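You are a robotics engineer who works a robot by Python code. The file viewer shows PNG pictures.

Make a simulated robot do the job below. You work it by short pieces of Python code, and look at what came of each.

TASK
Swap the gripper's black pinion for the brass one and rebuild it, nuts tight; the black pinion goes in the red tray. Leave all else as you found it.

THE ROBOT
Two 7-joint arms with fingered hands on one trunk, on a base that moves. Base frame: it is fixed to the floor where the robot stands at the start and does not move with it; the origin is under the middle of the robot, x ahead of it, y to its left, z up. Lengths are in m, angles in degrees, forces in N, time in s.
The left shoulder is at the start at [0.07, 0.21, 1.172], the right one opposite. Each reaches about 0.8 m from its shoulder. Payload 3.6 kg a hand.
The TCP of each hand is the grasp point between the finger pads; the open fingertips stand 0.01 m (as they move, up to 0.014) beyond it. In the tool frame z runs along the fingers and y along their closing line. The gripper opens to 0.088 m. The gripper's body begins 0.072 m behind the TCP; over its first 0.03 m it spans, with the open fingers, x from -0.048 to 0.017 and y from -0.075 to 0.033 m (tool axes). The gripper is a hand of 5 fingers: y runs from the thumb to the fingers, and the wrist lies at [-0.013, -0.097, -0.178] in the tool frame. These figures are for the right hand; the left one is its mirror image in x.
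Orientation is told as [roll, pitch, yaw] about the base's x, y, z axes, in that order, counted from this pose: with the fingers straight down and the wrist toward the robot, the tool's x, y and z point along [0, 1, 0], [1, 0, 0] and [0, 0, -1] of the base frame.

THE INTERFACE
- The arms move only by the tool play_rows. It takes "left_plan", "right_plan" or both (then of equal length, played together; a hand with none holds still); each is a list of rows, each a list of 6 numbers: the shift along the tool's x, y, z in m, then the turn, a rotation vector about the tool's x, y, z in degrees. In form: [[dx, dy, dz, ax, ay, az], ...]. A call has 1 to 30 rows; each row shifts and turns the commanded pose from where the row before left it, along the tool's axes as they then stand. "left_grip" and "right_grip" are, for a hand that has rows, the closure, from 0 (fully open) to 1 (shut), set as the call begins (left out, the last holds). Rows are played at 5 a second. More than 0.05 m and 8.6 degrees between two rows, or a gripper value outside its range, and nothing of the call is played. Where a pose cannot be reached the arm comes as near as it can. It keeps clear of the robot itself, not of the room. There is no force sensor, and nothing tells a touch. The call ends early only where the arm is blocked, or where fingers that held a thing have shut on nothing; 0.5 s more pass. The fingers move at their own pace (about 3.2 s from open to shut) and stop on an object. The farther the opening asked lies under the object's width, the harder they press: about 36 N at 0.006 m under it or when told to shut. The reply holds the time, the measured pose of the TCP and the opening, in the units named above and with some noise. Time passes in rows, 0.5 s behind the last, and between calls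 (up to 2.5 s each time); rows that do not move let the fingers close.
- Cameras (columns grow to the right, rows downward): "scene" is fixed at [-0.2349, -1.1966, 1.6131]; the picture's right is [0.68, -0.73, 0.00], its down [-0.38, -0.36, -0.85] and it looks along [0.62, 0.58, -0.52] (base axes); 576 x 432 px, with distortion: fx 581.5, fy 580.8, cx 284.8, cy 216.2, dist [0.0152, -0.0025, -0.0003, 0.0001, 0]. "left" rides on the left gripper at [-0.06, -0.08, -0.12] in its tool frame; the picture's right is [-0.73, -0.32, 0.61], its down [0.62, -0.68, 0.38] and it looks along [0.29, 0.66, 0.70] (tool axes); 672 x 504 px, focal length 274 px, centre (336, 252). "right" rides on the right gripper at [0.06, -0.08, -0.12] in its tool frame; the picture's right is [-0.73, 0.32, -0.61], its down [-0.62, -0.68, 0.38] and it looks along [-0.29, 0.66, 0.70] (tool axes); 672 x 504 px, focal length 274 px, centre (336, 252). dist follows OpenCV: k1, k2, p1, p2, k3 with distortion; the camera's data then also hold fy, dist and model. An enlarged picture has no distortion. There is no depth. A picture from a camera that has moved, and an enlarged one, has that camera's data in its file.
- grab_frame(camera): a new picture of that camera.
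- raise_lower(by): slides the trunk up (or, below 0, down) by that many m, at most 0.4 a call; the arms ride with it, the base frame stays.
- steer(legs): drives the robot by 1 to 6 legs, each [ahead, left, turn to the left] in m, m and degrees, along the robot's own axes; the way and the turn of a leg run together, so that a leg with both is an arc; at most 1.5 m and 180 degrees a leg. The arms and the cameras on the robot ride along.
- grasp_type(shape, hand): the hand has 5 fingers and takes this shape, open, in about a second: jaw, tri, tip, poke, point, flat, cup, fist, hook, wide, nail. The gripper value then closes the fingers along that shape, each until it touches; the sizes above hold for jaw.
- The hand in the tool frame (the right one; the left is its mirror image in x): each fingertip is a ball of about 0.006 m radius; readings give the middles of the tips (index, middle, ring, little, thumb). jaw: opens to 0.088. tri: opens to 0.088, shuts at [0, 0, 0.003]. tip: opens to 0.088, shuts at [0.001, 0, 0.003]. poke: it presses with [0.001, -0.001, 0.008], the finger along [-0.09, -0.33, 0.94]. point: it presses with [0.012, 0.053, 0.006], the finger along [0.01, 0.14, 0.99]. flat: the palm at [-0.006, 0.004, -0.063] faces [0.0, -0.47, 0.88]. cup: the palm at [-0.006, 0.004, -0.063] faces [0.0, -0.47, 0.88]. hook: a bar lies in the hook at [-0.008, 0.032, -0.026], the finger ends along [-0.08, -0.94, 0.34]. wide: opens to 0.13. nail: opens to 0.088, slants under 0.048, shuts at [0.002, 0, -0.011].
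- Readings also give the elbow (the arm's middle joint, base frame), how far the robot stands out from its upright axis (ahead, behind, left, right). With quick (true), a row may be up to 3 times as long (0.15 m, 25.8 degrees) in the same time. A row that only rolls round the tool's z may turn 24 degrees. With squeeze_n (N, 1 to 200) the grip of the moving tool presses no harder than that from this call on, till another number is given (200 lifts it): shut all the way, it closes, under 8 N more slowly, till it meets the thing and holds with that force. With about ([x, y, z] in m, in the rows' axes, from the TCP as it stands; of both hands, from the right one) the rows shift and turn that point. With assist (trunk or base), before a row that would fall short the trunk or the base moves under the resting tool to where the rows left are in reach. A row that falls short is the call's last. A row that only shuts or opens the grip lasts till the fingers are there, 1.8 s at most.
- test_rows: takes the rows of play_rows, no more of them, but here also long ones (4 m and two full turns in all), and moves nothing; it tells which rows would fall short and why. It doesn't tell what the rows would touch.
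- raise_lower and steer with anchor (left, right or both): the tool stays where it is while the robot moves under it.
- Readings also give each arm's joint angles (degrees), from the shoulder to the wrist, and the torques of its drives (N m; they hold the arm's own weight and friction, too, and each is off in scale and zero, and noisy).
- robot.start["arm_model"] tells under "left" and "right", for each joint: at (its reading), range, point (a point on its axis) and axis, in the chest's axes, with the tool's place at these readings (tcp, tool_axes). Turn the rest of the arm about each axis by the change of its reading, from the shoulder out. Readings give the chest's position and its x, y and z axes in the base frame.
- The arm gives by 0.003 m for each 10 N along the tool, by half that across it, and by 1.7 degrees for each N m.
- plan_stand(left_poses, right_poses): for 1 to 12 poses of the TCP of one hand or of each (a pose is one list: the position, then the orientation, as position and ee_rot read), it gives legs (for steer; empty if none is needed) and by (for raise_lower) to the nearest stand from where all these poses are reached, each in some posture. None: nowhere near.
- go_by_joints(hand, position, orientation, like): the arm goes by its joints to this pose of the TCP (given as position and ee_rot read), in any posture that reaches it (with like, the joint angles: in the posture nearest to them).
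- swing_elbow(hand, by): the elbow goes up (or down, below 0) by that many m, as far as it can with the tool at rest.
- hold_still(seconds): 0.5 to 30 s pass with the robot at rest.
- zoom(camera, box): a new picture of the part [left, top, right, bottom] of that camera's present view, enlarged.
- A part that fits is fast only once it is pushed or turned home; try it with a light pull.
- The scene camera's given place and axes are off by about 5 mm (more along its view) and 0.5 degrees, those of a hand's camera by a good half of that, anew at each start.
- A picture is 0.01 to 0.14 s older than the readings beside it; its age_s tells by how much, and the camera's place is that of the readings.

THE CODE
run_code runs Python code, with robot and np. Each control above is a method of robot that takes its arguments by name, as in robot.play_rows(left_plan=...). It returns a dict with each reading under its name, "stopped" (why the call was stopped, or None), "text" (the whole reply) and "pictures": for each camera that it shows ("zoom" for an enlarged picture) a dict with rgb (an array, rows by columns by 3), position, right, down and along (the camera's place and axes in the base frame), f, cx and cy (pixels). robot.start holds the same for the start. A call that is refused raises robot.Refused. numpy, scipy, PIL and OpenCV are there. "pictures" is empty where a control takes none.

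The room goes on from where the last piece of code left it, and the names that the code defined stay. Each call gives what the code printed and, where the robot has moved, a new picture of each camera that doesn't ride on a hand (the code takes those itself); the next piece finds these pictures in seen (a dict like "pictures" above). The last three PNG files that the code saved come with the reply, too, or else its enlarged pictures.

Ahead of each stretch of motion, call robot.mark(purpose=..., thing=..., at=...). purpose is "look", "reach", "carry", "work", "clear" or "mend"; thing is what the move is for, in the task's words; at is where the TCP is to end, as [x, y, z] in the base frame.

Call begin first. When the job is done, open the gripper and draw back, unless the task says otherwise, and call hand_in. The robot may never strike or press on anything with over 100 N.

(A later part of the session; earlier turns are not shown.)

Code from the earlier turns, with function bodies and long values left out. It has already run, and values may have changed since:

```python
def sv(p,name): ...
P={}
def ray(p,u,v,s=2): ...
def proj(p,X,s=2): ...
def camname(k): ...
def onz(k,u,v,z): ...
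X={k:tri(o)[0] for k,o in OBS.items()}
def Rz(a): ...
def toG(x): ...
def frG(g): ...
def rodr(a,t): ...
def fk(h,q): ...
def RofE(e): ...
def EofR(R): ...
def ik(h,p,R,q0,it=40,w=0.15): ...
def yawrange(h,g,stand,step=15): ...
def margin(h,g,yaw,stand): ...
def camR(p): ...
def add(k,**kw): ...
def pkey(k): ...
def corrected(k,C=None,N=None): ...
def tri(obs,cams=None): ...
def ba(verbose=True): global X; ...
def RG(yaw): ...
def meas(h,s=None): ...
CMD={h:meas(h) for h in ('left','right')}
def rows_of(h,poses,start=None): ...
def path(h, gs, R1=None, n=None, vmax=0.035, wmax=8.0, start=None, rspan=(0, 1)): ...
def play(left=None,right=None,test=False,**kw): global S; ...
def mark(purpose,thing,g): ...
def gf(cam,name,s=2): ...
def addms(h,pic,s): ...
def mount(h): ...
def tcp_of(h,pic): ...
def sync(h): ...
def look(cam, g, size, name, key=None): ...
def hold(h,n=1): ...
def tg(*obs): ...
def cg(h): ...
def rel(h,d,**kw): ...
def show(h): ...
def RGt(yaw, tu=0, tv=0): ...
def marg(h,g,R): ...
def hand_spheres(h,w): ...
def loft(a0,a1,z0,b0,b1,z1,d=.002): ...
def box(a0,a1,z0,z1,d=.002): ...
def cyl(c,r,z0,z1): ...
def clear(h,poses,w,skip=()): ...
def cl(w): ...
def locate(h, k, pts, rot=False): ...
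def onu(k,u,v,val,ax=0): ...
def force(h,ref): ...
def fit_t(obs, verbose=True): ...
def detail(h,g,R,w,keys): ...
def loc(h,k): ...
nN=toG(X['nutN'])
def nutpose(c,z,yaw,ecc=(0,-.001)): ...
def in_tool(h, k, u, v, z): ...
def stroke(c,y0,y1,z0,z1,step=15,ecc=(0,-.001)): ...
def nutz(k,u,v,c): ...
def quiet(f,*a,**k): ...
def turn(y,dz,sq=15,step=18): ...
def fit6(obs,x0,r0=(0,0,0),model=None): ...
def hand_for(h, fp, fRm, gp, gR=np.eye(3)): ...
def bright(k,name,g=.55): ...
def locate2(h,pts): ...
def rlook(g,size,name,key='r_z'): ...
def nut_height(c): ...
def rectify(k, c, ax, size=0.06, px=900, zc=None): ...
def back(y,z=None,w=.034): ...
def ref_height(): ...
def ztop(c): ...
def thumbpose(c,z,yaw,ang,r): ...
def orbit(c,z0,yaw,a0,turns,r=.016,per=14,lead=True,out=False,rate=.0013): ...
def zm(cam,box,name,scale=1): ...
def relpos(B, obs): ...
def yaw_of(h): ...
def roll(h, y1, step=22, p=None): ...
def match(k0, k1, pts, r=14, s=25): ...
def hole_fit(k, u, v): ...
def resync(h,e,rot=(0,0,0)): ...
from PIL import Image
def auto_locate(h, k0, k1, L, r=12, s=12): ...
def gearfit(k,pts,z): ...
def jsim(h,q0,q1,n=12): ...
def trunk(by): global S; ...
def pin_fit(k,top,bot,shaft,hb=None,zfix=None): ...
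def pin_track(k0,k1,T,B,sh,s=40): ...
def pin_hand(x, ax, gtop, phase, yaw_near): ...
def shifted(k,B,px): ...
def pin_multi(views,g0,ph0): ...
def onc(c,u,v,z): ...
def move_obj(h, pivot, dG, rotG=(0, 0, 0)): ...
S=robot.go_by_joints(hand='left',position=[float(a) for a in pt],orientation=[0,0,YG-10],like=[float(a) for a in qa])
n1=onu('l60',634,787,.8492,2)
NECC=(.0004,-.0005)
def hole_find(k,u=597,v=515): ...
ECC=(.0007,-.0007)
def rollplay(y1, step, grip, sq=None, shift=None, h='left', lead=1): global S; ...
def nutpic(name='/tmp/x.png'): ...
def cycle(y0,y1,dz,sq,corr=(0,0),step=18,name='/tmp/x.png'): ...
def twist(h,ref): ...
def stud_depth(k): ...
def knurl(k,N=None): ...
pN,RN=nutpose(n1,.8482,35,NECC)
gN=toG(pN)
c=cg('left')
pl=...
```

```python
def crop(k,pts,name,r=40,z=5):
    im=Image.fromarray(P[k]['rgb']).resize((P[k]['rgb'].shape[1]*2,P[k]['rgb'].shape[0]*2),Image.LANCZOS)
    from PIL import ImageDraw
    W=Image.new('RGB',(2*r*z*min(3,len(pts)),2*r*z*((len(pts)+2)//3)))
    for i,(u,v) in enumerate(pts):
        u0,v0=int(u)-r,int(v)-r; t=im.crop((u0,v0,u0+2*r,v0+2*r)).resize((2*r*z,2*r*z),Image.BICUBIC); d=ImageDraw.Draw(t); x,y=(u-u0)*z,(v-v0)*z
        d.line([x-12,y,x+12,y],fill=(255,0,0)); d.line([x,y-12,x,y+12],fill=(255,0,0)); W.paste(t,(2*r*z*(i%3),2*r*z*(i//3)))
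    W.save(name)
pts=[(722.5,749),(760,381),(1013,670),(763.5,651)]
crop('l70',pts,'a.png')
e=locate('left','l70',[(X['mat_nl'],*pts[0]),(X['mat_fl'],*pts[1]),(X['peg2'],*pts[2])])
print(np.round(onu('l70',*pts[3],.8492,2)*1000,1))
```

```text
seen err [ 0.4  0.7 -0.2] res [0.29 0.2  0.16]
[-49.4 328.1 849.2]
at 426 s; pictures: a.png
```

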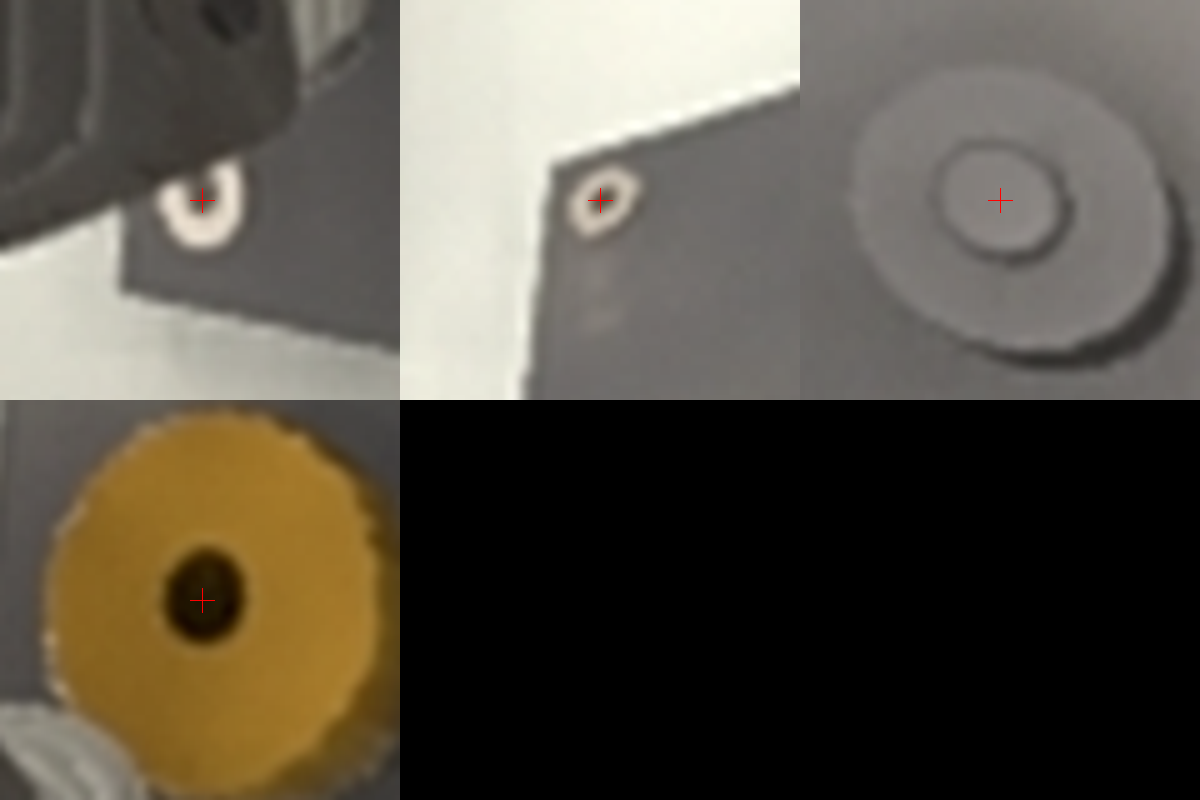

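```python
resync('left',e)
n1=np.array([-.0493,.3282,.8492])
pN,RN=nutpose(n1,.8482,35,NECC); gN=toG(pN)
play(left=path('left',[gN],RN,n=5),left_grip=cl(.033))
s=nutpic('a.png'); print(s)
```

```text
left cmd [-48.7 328.2 848.2] [ 0.  0. 35.] err tcp [-0.   1.   0.3] cam [ 1.  -0.1  0.9] rot [ 0.2 -0.1 -0.2] w 0.0316 
   q [95, 80, -126, 121, 32, -63, 99] tq [8.06, -0.39, 7.0, -0.08, -0.57, 0.04, 0.24] t 427.1 None [40.0, -70.0]
ln centre [ 0.07 -0.41] axis lean [ 0.1 -0.1] r 3.27 px [600.3 508.8]
[ 0.0001 -0.0004  0.001  -0.0013  0.0033]
at 427 s; pictures: scene, a.png
```

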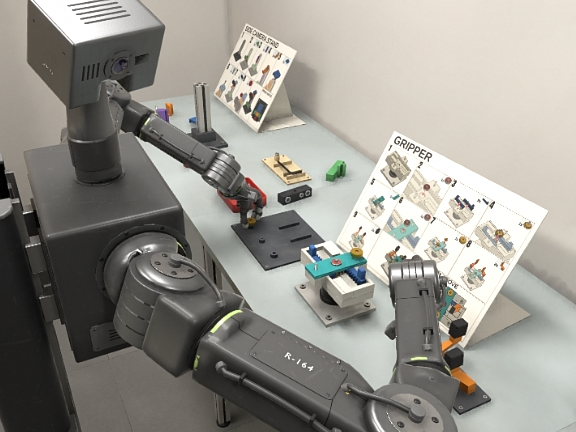

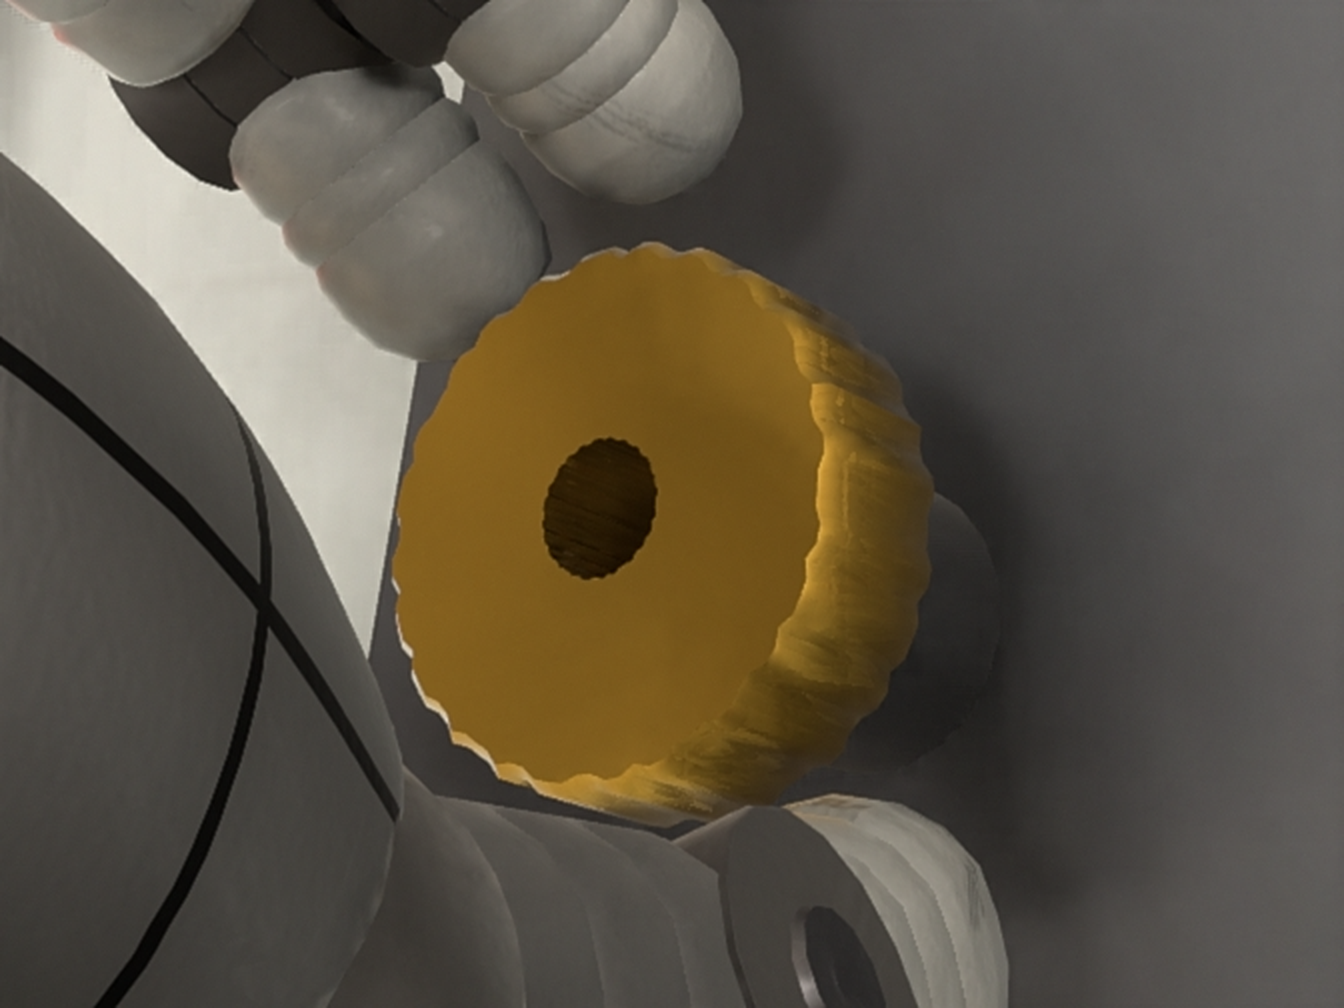

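```python
play(left=hold('left',5),left_grip=1.0,squeeze_n=5)
s=nutpic('a.png'); print(s)
for k in ['lg0','lg1','lg2','lg3','lg4']:
    print(k,np.round(toG(tcp_of('left',P[k])[0])*1000,1)); 
    try: hole_find(k)
    except Exception as ex: print(ex)
```

```text
left cmd [-48.7 328.2 848.2] [ 0.  0. 35.] err tcp [-0.1  1.2  0.1] cam [1.  0.1 0.7] rot [ 0.2 -0.1 -0.2] w 0.0188 
   q [95, 80, -126, 121, 32, -63, 99] tq [8.49, -1.16, 7.52, 0.3, -0.53, -0.05, 0.26] t 428.9 None [40.0, -70.0]
ln centre [-0.22 -0.49] axis lean [ 2.2 -0.2] r 3.29 px [604.9 506.8]
[-0.0002 -0.0005  0.0388 -0.0039  0.0033]
lg0 [-49.5 256.9 846.3]
lg0 centre [ 0.73 -0.21] axis lean [-0.1 -0.1] r 3.28 px [588.5 513. ]
lg1 [-49.  257.2 846.6]
lg1 centre [ 0.78 -0.07] axis lean [-0.4 -0.9] r 3.28 px [586.6 511.1]
lg2 [ 48.3  -2.9 947.5]
lg2 centre [0.78 0.1 ] axis lean [-0.4 -1.3] r 3.3 px [585.  508.7]
lg3 [ 49.3  -1.8 934. ]
lg3 centre [ 0.39 -0.49] axis lean [-0.4 -0.2] r 3.29 px [594.8 513.2]
lg4 [ 46.4  -0.5 932. ]
lg4 centre [ 1.54 -0.31] axis lean [0.3 0. ] r 3.27 px [576.5 524.9]
at 429 s; pictures: scene, a.png
```

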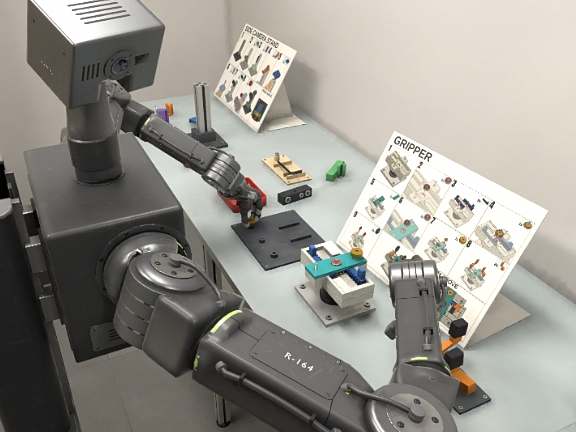

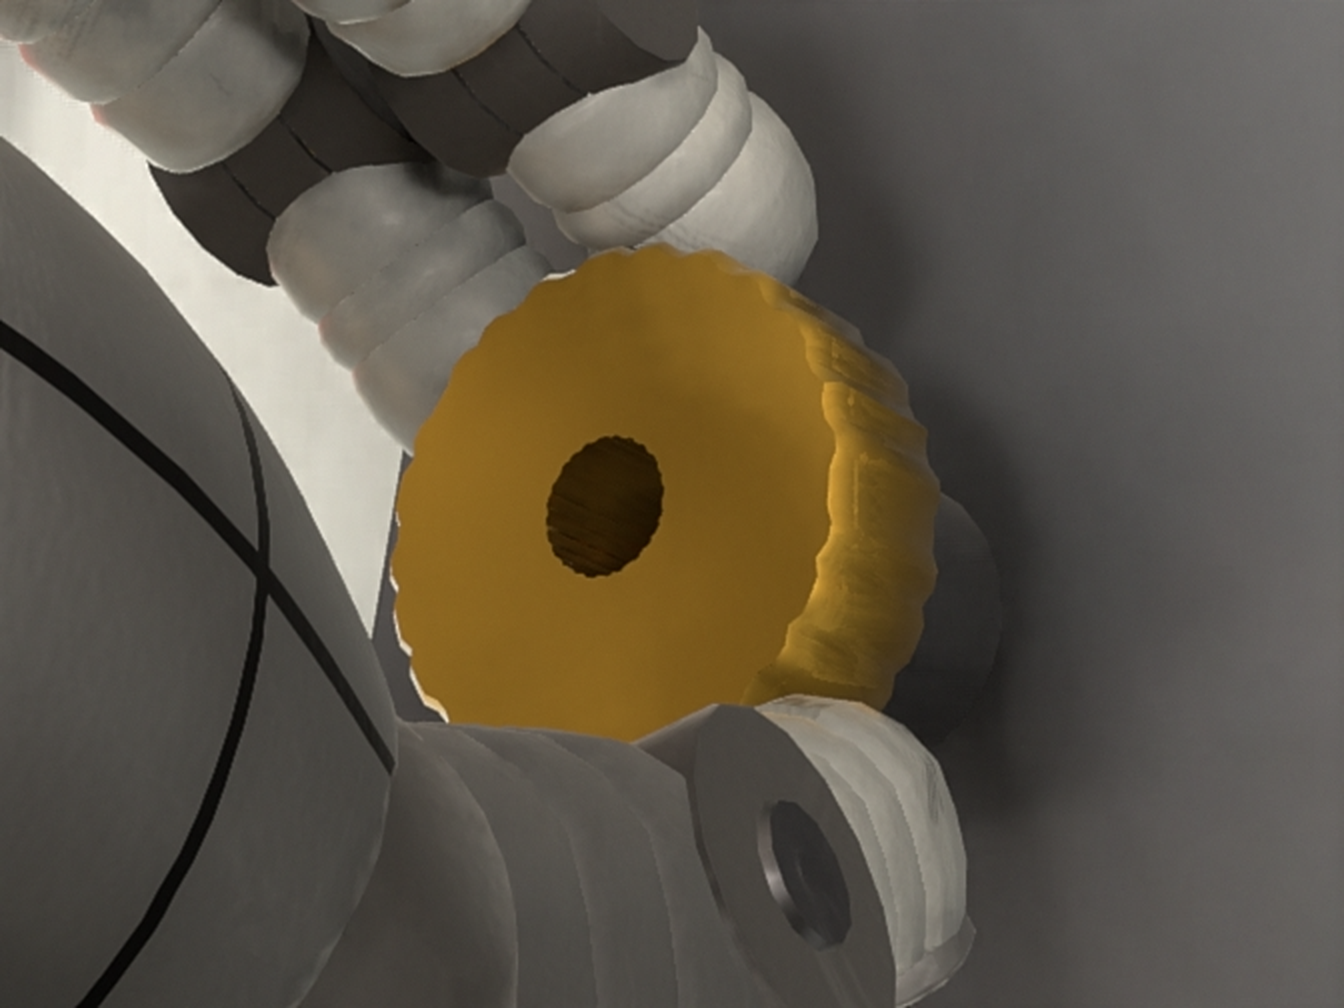

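```python
c=cg('left'); pS,RS=nutpose(nN,.948,35,(.0003,-.0005)); gS=toG(pS)
pl=path('left',[c+[0,0,.03],c+[0,-.01,.09],[gS[0],.12,.975],gS+[0,0,.025],gS],RS,vmax=.032)
clear('left',pl,.02); print(np.round([toG(p)*1000 for p,R in pl]))
r=play(left=pl,test=True)
if 'every row is in reach' in r['text']:
    mark('carry','near thumb nut',gS-[0,0,.015])
    play(left=pl); s=nutpic(); P['lh0']=P['ln']
    P['lh1']=zm('left',[290,265,402,349],'a.png',2)
    look('right',np.array([*nN[:2],.932]),.06,'b.png','rh1'); look('scene',np.array([*nN[:2],.932]),.1,'c.png','sh1')
    P['l71']=gf('left','/tmp/x.png',2)
```

```text
24:table/thumb0 48:table/thumb0 79:table/thumb0 98:table/thumb0 108:table/thumb0 116:table/thumb0 119:house/thumb0 95:house/thumb0 74:house/thumb0 61:house/thumb0 43:tenons/index0 34:tenons/index0 30:nutN/thumb0 18:nutN/thumb0 7:nutN/thumb0
[[-49. 328. 861.]
 [-49. 326. 885.]
 [-49. 321. 915.]
 [-48. 297. 934.]
 [-48. 268. 945.]
 [-48. 238. 953.]
 [-48. 208. 959.]
 [-48. 178. 964.]
 [-47. 147. 968.]
 [-47. 116. 971.]
 [-47.  86. 974.]
 [-47.  55. 974.]
 [-47.  24. 970.]
 [-47.   3. 959.]
 [-47.  -2. 948.]]
15 every row is in reach
left fingertips at the last pose, as now bent (base frame): [[0.515, -0.604, 0.944], [0.512, -0.589, 0.945], [0.489, -0.58, 1.0], [0.486, -0.571, 1.005], [0.482, -0.604, 0.946]]
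left cmd [-47.1  -1.5 948. ] [ 0.  0. 35.] err tcp [-0.4 -0.5 -1.2] cam [-2.1 -0.5 -1. ] rot [-0.1  0.1 -0. ] w 0.0187 
   q [123, 9, -131, 122, 77, -73, 145] tq [15.82, 1.39, 5.5, -2.83, -0.34, -0.39, 0.24] t 433.4 None [80.0, -80.0]
ln centre [-0.03 -0.42] axis lean [1.4 0.3] r 3.3 px [601.3 507.2]
at 433 s; pictures: scene, b.png, c.png, x.png
```

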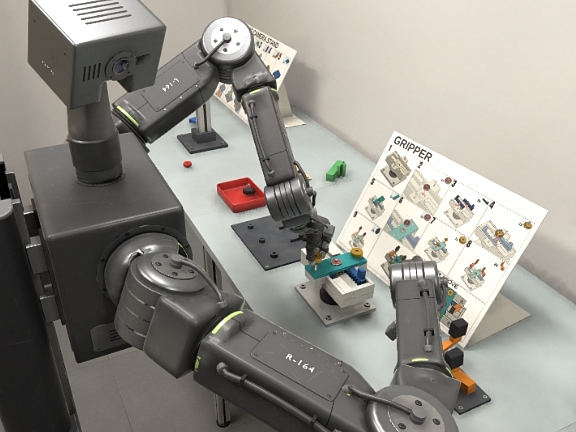

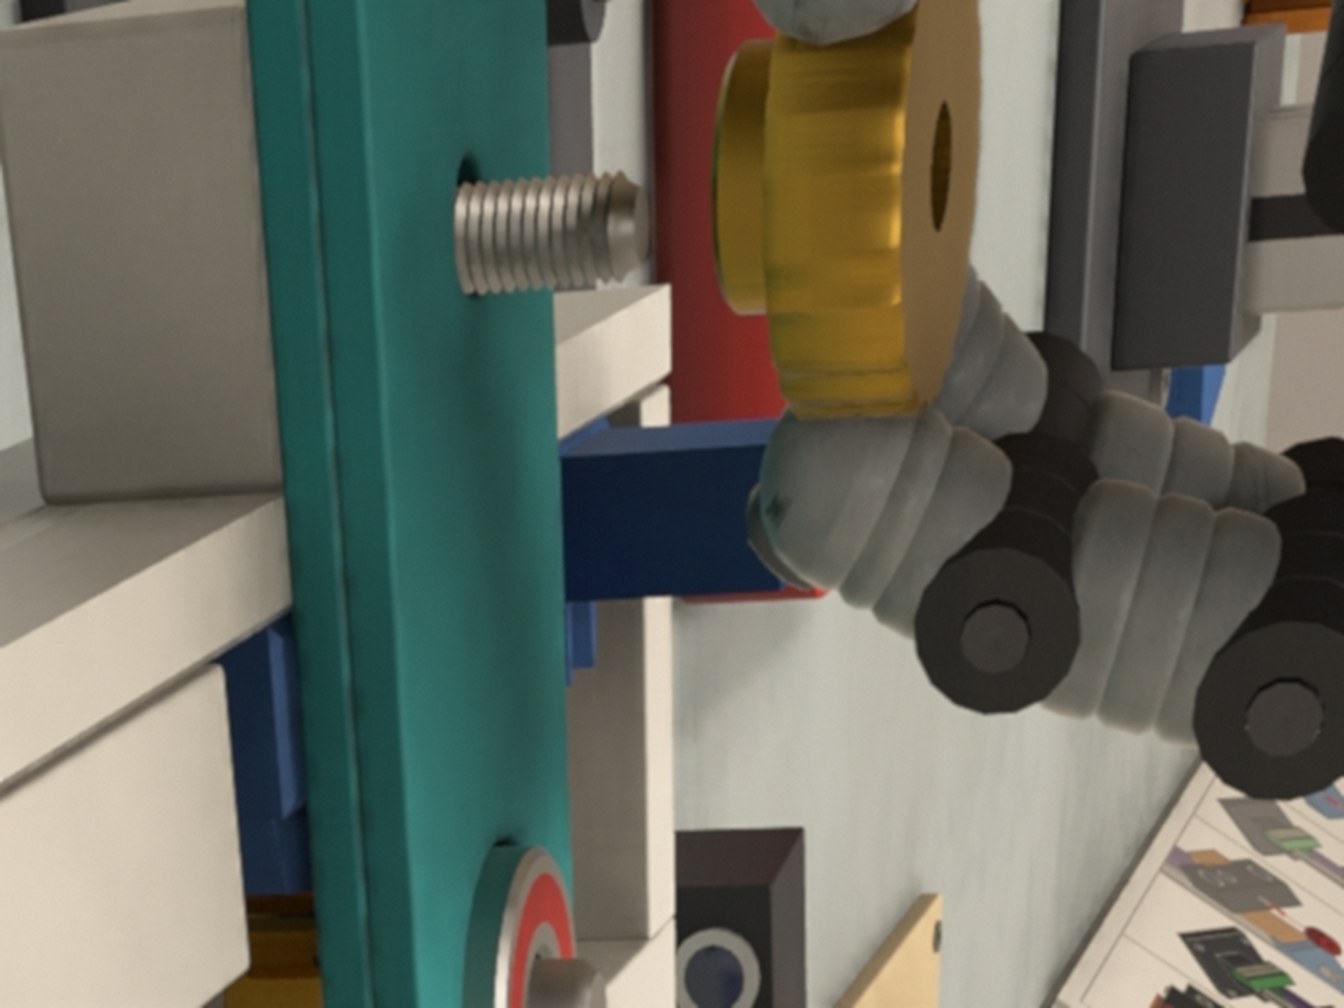

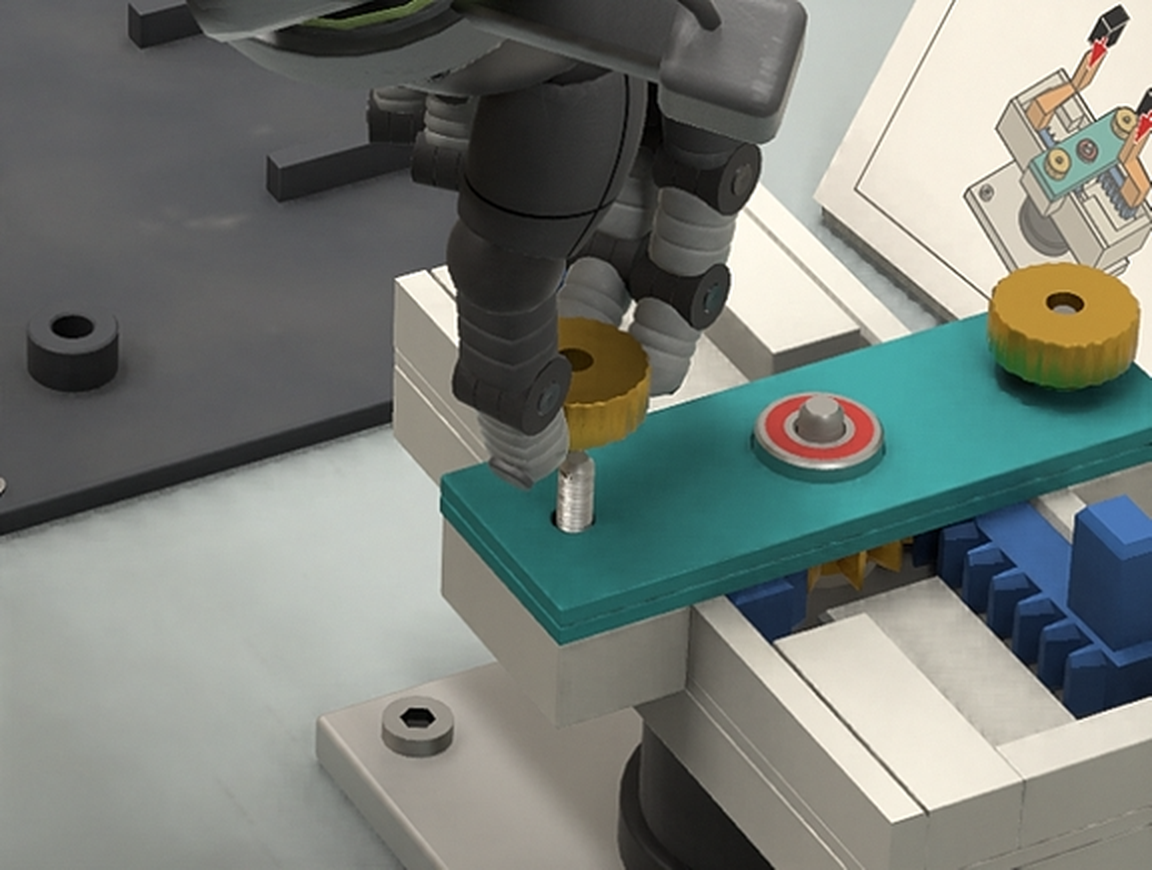

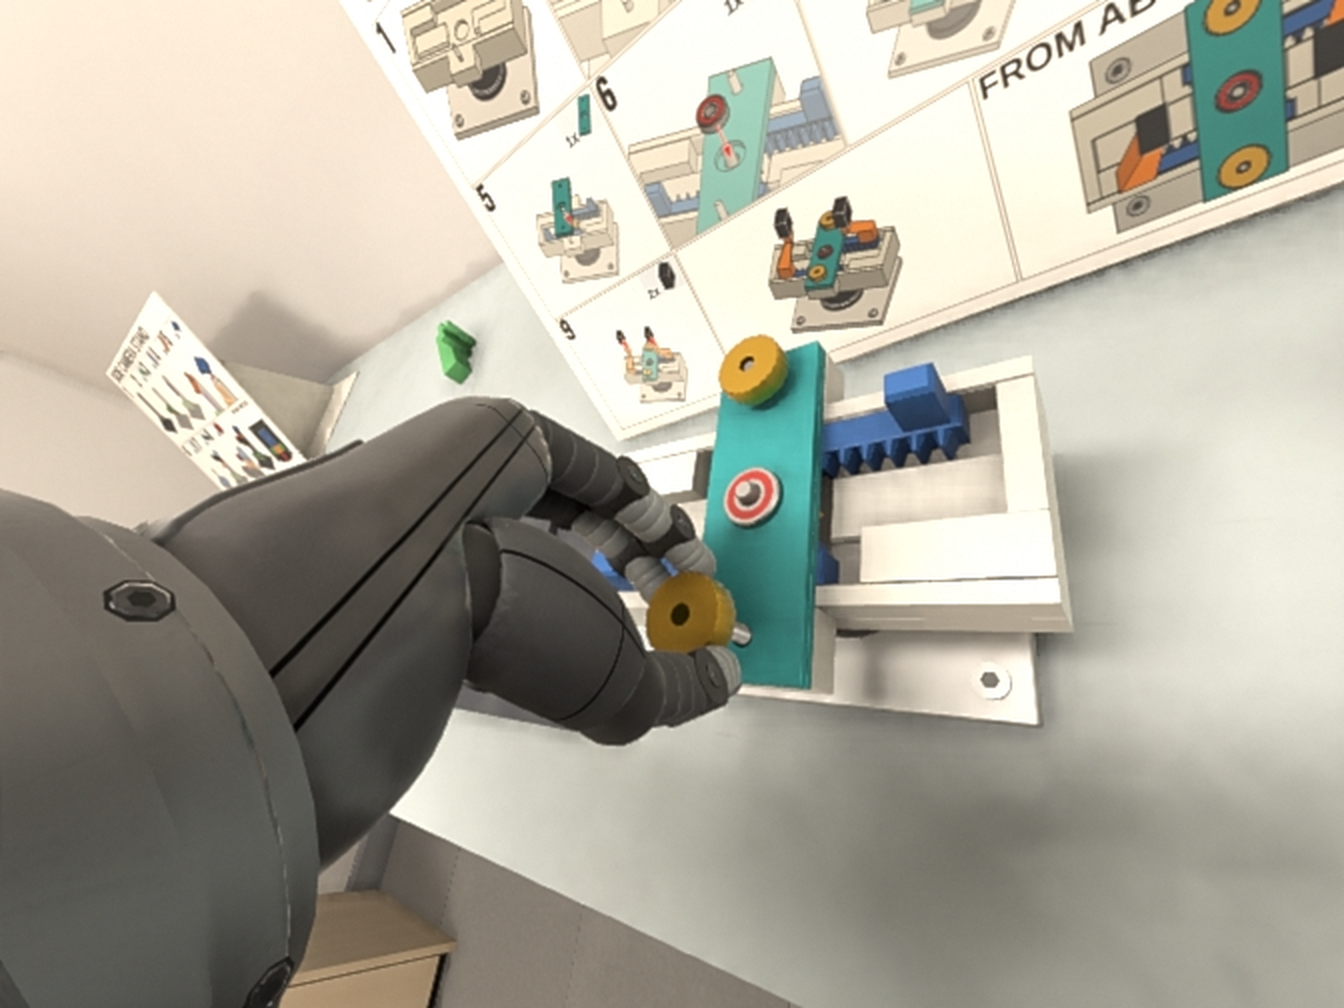

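```python
B=toG(X['studN'])
relpos(B,[('rh1',(941,165),(641,226)),('sh1',(574,361),(577,457))])
for n in ['h_nr','h_fr','b_nr','shaft','nutF']: print(n,np.round(proj(corrected('l71'),X[n])))
pts=[(1061,578),(1031,357),(989,681),(744,487),(746,364)]
crop('l71',pts,'a.png')
e=locate('left','l71',[(X[n],*p) for n,p in zip(['h_nr','h_fr','b_nr','shaft','nutF'],pts)])
p,R=CMD['left']; print(np.round((toG(p+R@np.array([s[0],s[1],-.0015]))+e-B)*1000,2))
for k in ('rh1','sh1'): print(k,proj(corrected(k),X['studN']),proj(corrected(k),frG(B+[0,0,.02])),proj(corrected(k),frG(B+[0,0,.006])),proj(corrected(k),frG(B-[0,0,.012])))
```

```text
rel [-1.94 -0.98 20.78] res [0. 0.]
h_nr [1058.  602.]
h_fr [1028.  355.]
b_nr [987. 679.]
shaft [742. 488.]
nutF [745. 362.]
seen err [-3.6 -0.3  0.3] res [4.67 1.13 1.92 0.52 1.38]
[-3.28 -0.56 21.13]
rh1 [626.296  195.0597] [917.1095 170.4024] [711.9711 187.7955] [458.8184 209.2597]
sh1 [576.8286 457.9447] [581.0376 359.7317] [578.0833 428.6657] [574.3391 516.0337]
at 433 s; pictures: a.png
```

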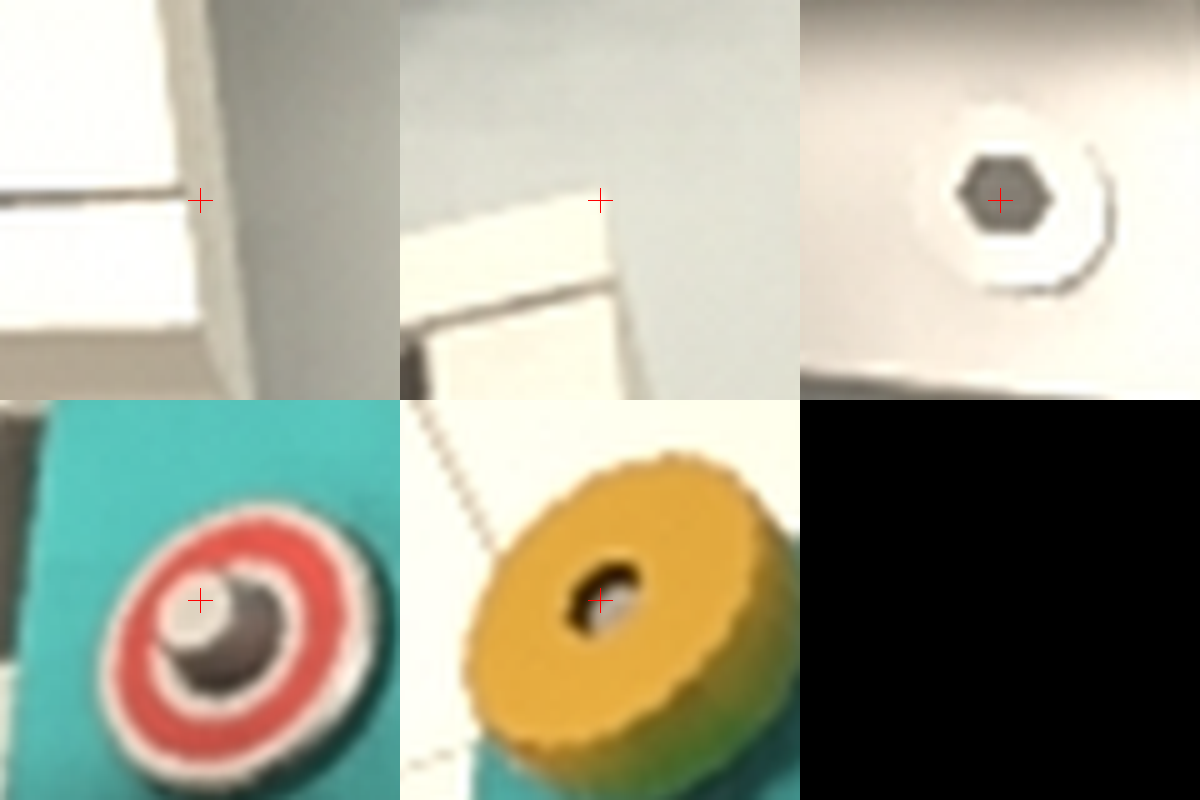

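```python
pts=[(1061,603),(1031.5,355),(990,680),(743,489),(746.5,364)]
LL71=[(n,*p) for n,p in zip(['h_nr','h_fr','b_nr','shaft','nutF'],pts)]
e=locate('left','l71',[(X[n],u,v) for n,u,v in LL71])
p,R=CMD['left']; print(np.round((toG(p+R@np.array([s[0],s[1],-.0015]))+e-B)*1000,2))
print(np.round((toG(p+R@np.array([s[0]+s[2]*.014,s[1]+s[3]*.014,.0125]))+e-B)*1000,2))
```

```text
seen err [-1.7  0.1 -0.8] res [0.13 0.31 0.28 0.08 0.45]
[-1.44 -0.2  20.01]
[-1.58  0.11  6.01]
at 433 s; pictures: none, as the robot has not moved
```

```python
resync('left',[-.0021,-.0004,-.0005])
c=cg('left'); g1=c+[.002,.0004,-.003]; g2=np.array([g1[0],g1[1],.9335]); print(c,g1,g2)
tq_free=np.array(S['left_joint torques'])
R=CMD['left'][1]
pl=[(frG(g1),R)]+[(frG(g1+(g2-g1)*a),R) for a in (.15,.35,.6,.83,1)]
play(left=pl); force('left',tq_free)
s=nutpic('a.png'); P['lh2']=P['ln']
look('right',np.array([*nN[:2],.928]),.06,'b.png','rh2')
```

```text
[-0.0492 -0.0019  0.9475] [-0.0472 -0.0015  0.9445] [-0.0472 -0.0015  0.9335]
left cmd [-47.2  -1.5 933.5] [ 0.  0. 35.] err tcp [1.1 1.3 0.6] cam [1.4 1.2 0.1] rot [-0.1  0.  -0.1] w 0.0187 
   q [121, 8, -132, 121, 75, -73, 146] tq [15.87, 1.15, 5.04, -2.95, -0.63, -0.81, 0.31] t 434.9 None [90.0, -80.0]
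hand pushes with [1.8 1.3 0.4] N
ln centre [ 0.24 -0.89] axis lean [1.2 0.1] r 3.3 px [600.7 519. ]
at 435 s; pictures: scene, a.png, b.png
```

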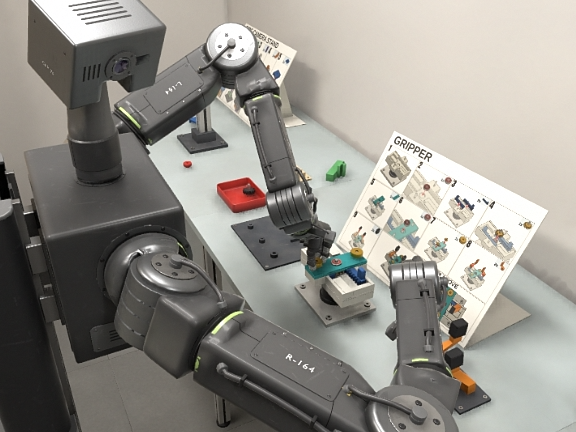

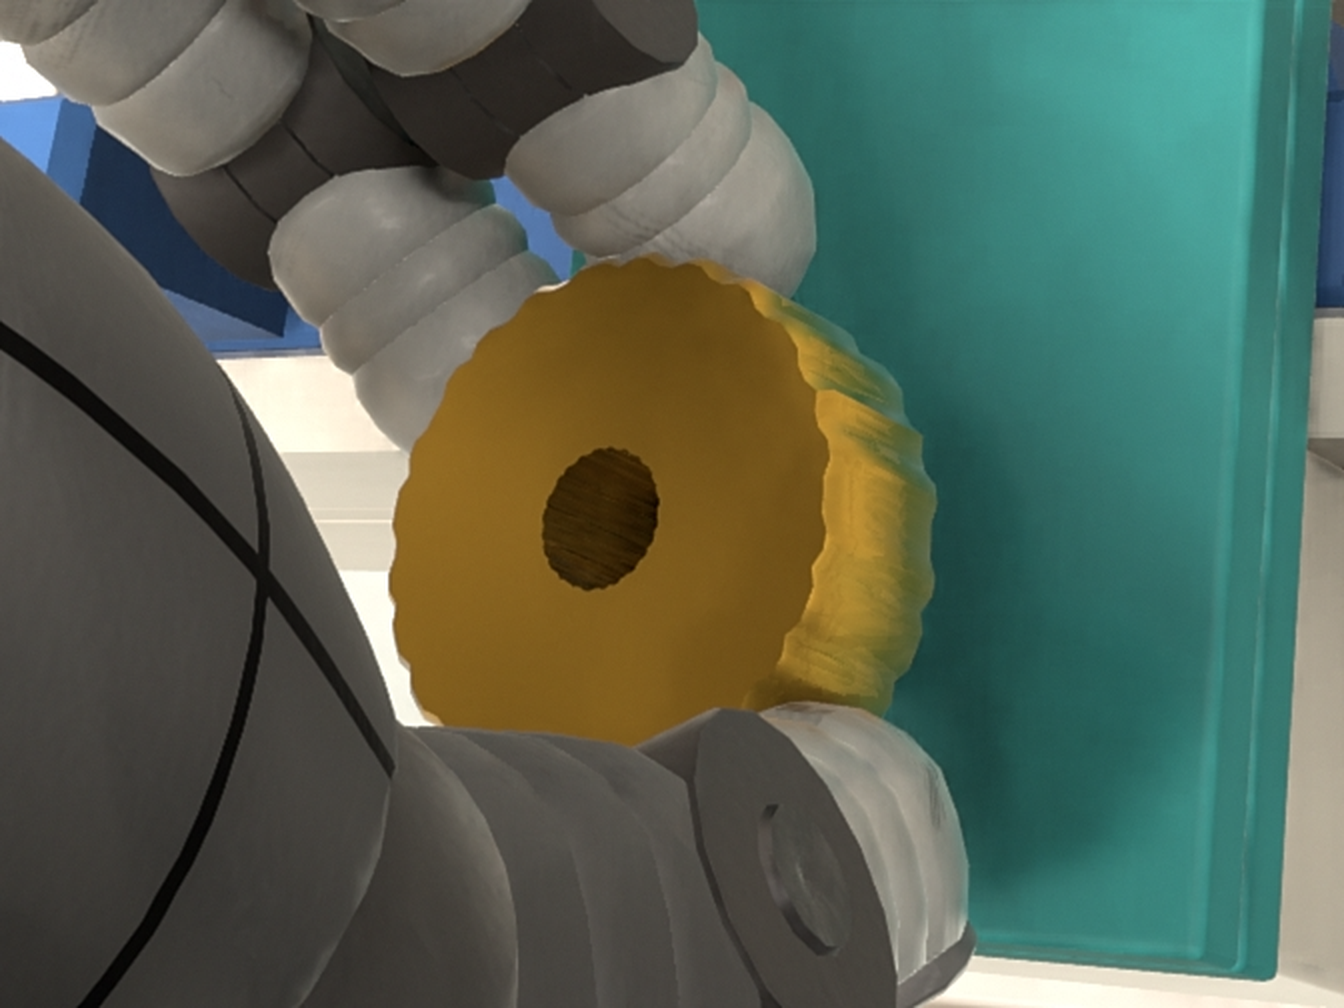

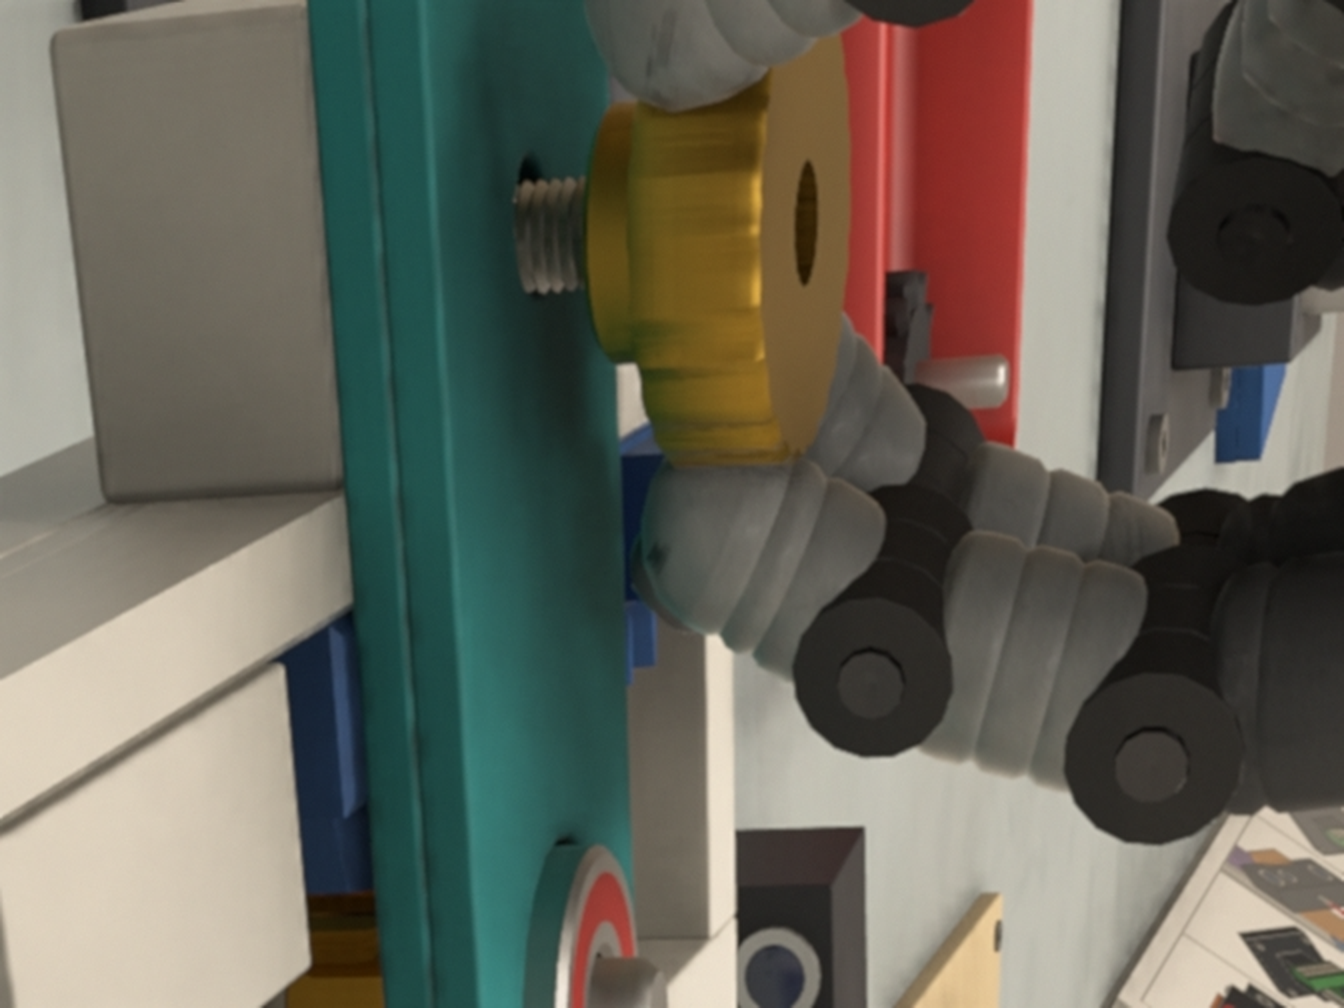

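```python
P['l72']=gf('left','/tmp/y.jpg',2)
e=auto_locate('left','l71','l72',LL71)
look('scene',np.array([*nN[:2],.932]),.1,'c.png','sh2')
print(proj(corrected('rh2'),X['studN']),P['rh2']['cx'],P['rh1']['cx'],P['rh2']['f'],P['rh1']['f'])
print(onu('rh1',641,226,-.0016,1),onu('rh1',807-2*(P['rh2']['cx']-P['rh1']['cx']),223-2*(P['rh2']['cy']-P['rh1']['cy']),-.0016,1))
```

```text
[('h_nr', 1060.5, 600.0), ('h_fr', 1028.5, 334.5), ('b_nr', 985.5, 682.5), ('shaft', 723.0, 480.0), ('nutF', 728.0, 348.0)]
seen err [1.  0.9 0.2] res [0.21 0.26 0.3  0.09 0.25]
[688.443  193.6883] 186.0 156.0 1646.3 1646.3
[-0.046  -0.0016  0.9297] [-0.0457 -0.0016  0.9372]
at 435 s; pictures: c.png
```

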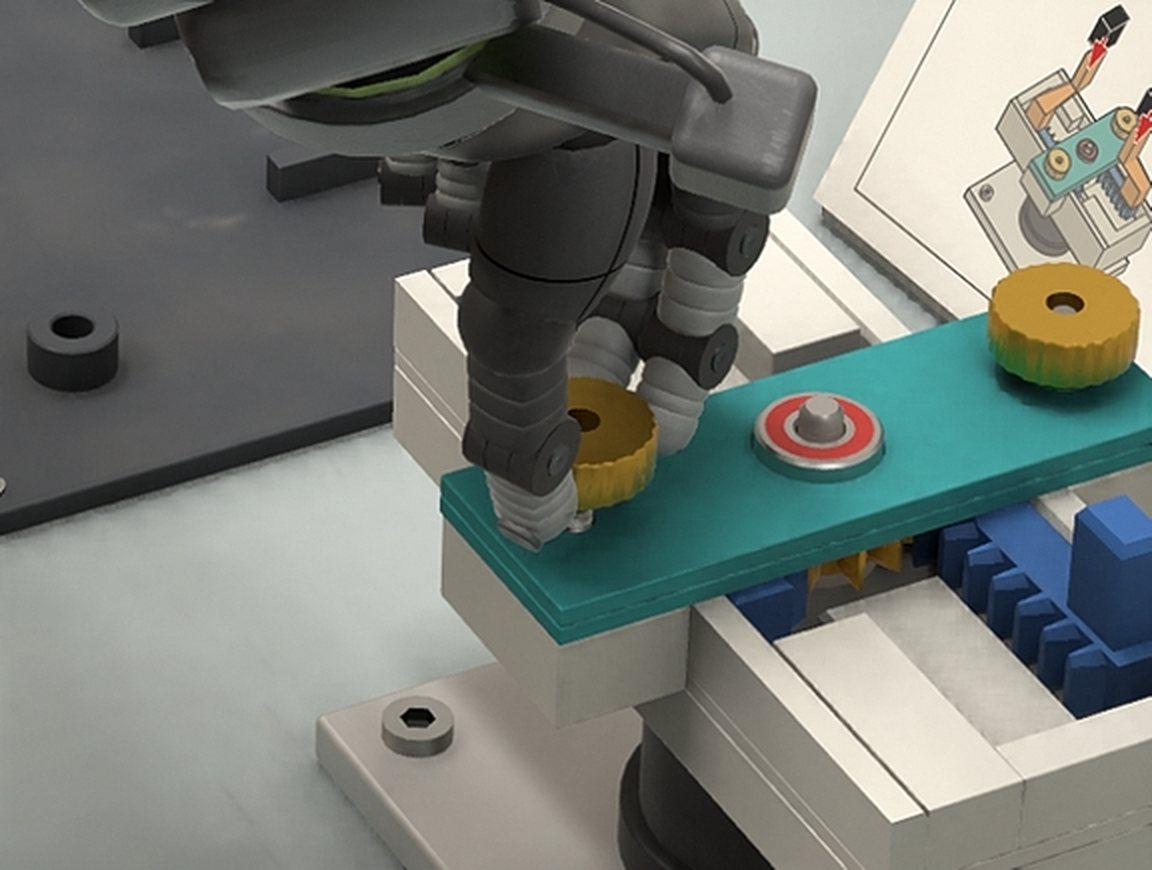

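```python
resync('left',e)
pl=stroke(nN,35,-146,.9325,.9320,8.4,ECC)
print(len(pl),np.round(toG(pl[0][0])*1000,1),np.round(cg('left')*1000,1))
r=play(left=pl,test=True)
if 'every row is in reach' in r['text']:
    mark('work','near thumb nut',toG(pl[-1][0]))
    play(left=pl)
    s=nutpic('a.png'); P['lh3']=P['ln']
    look('right',np.array([*nN[:2],.928]),.06,'b.png','rh3')
```

```text
23 [-46.7  -1.8 932.5] [-46.2  -0.6 933.7]
23 every row is in reach
left fingertips at the last pose, as now bent (base frame): [[0.484, -0.595, 0.928], [0.486, -0.61, 0.929], [0.508, -0.619, 0.986], [0.512, -0.628, 0.99], [0.517, -0.595, 0.93]]
left cmd [-48.6  -1.4 932. ] [   0.    0. -146.] err tcp [0.9 1.4 1.5] cam [2.2 0.7 0.9] rot [-0.1  0.2 -0.1] w 0.0179 
   q [96, 28, -110, 88, 134, -76, -99] tq [19.85, -0.24, 8.12, -1.6, 0.01, 0.15, 0.19] t 440.0 None [40.0, -70.0]
ln centre [-0.47 -0.24] axis lean [-0.6 -0.4] r 3.3 px [607.3 496.9]
at 440 s; pictures: scene, a.png, b.png
```

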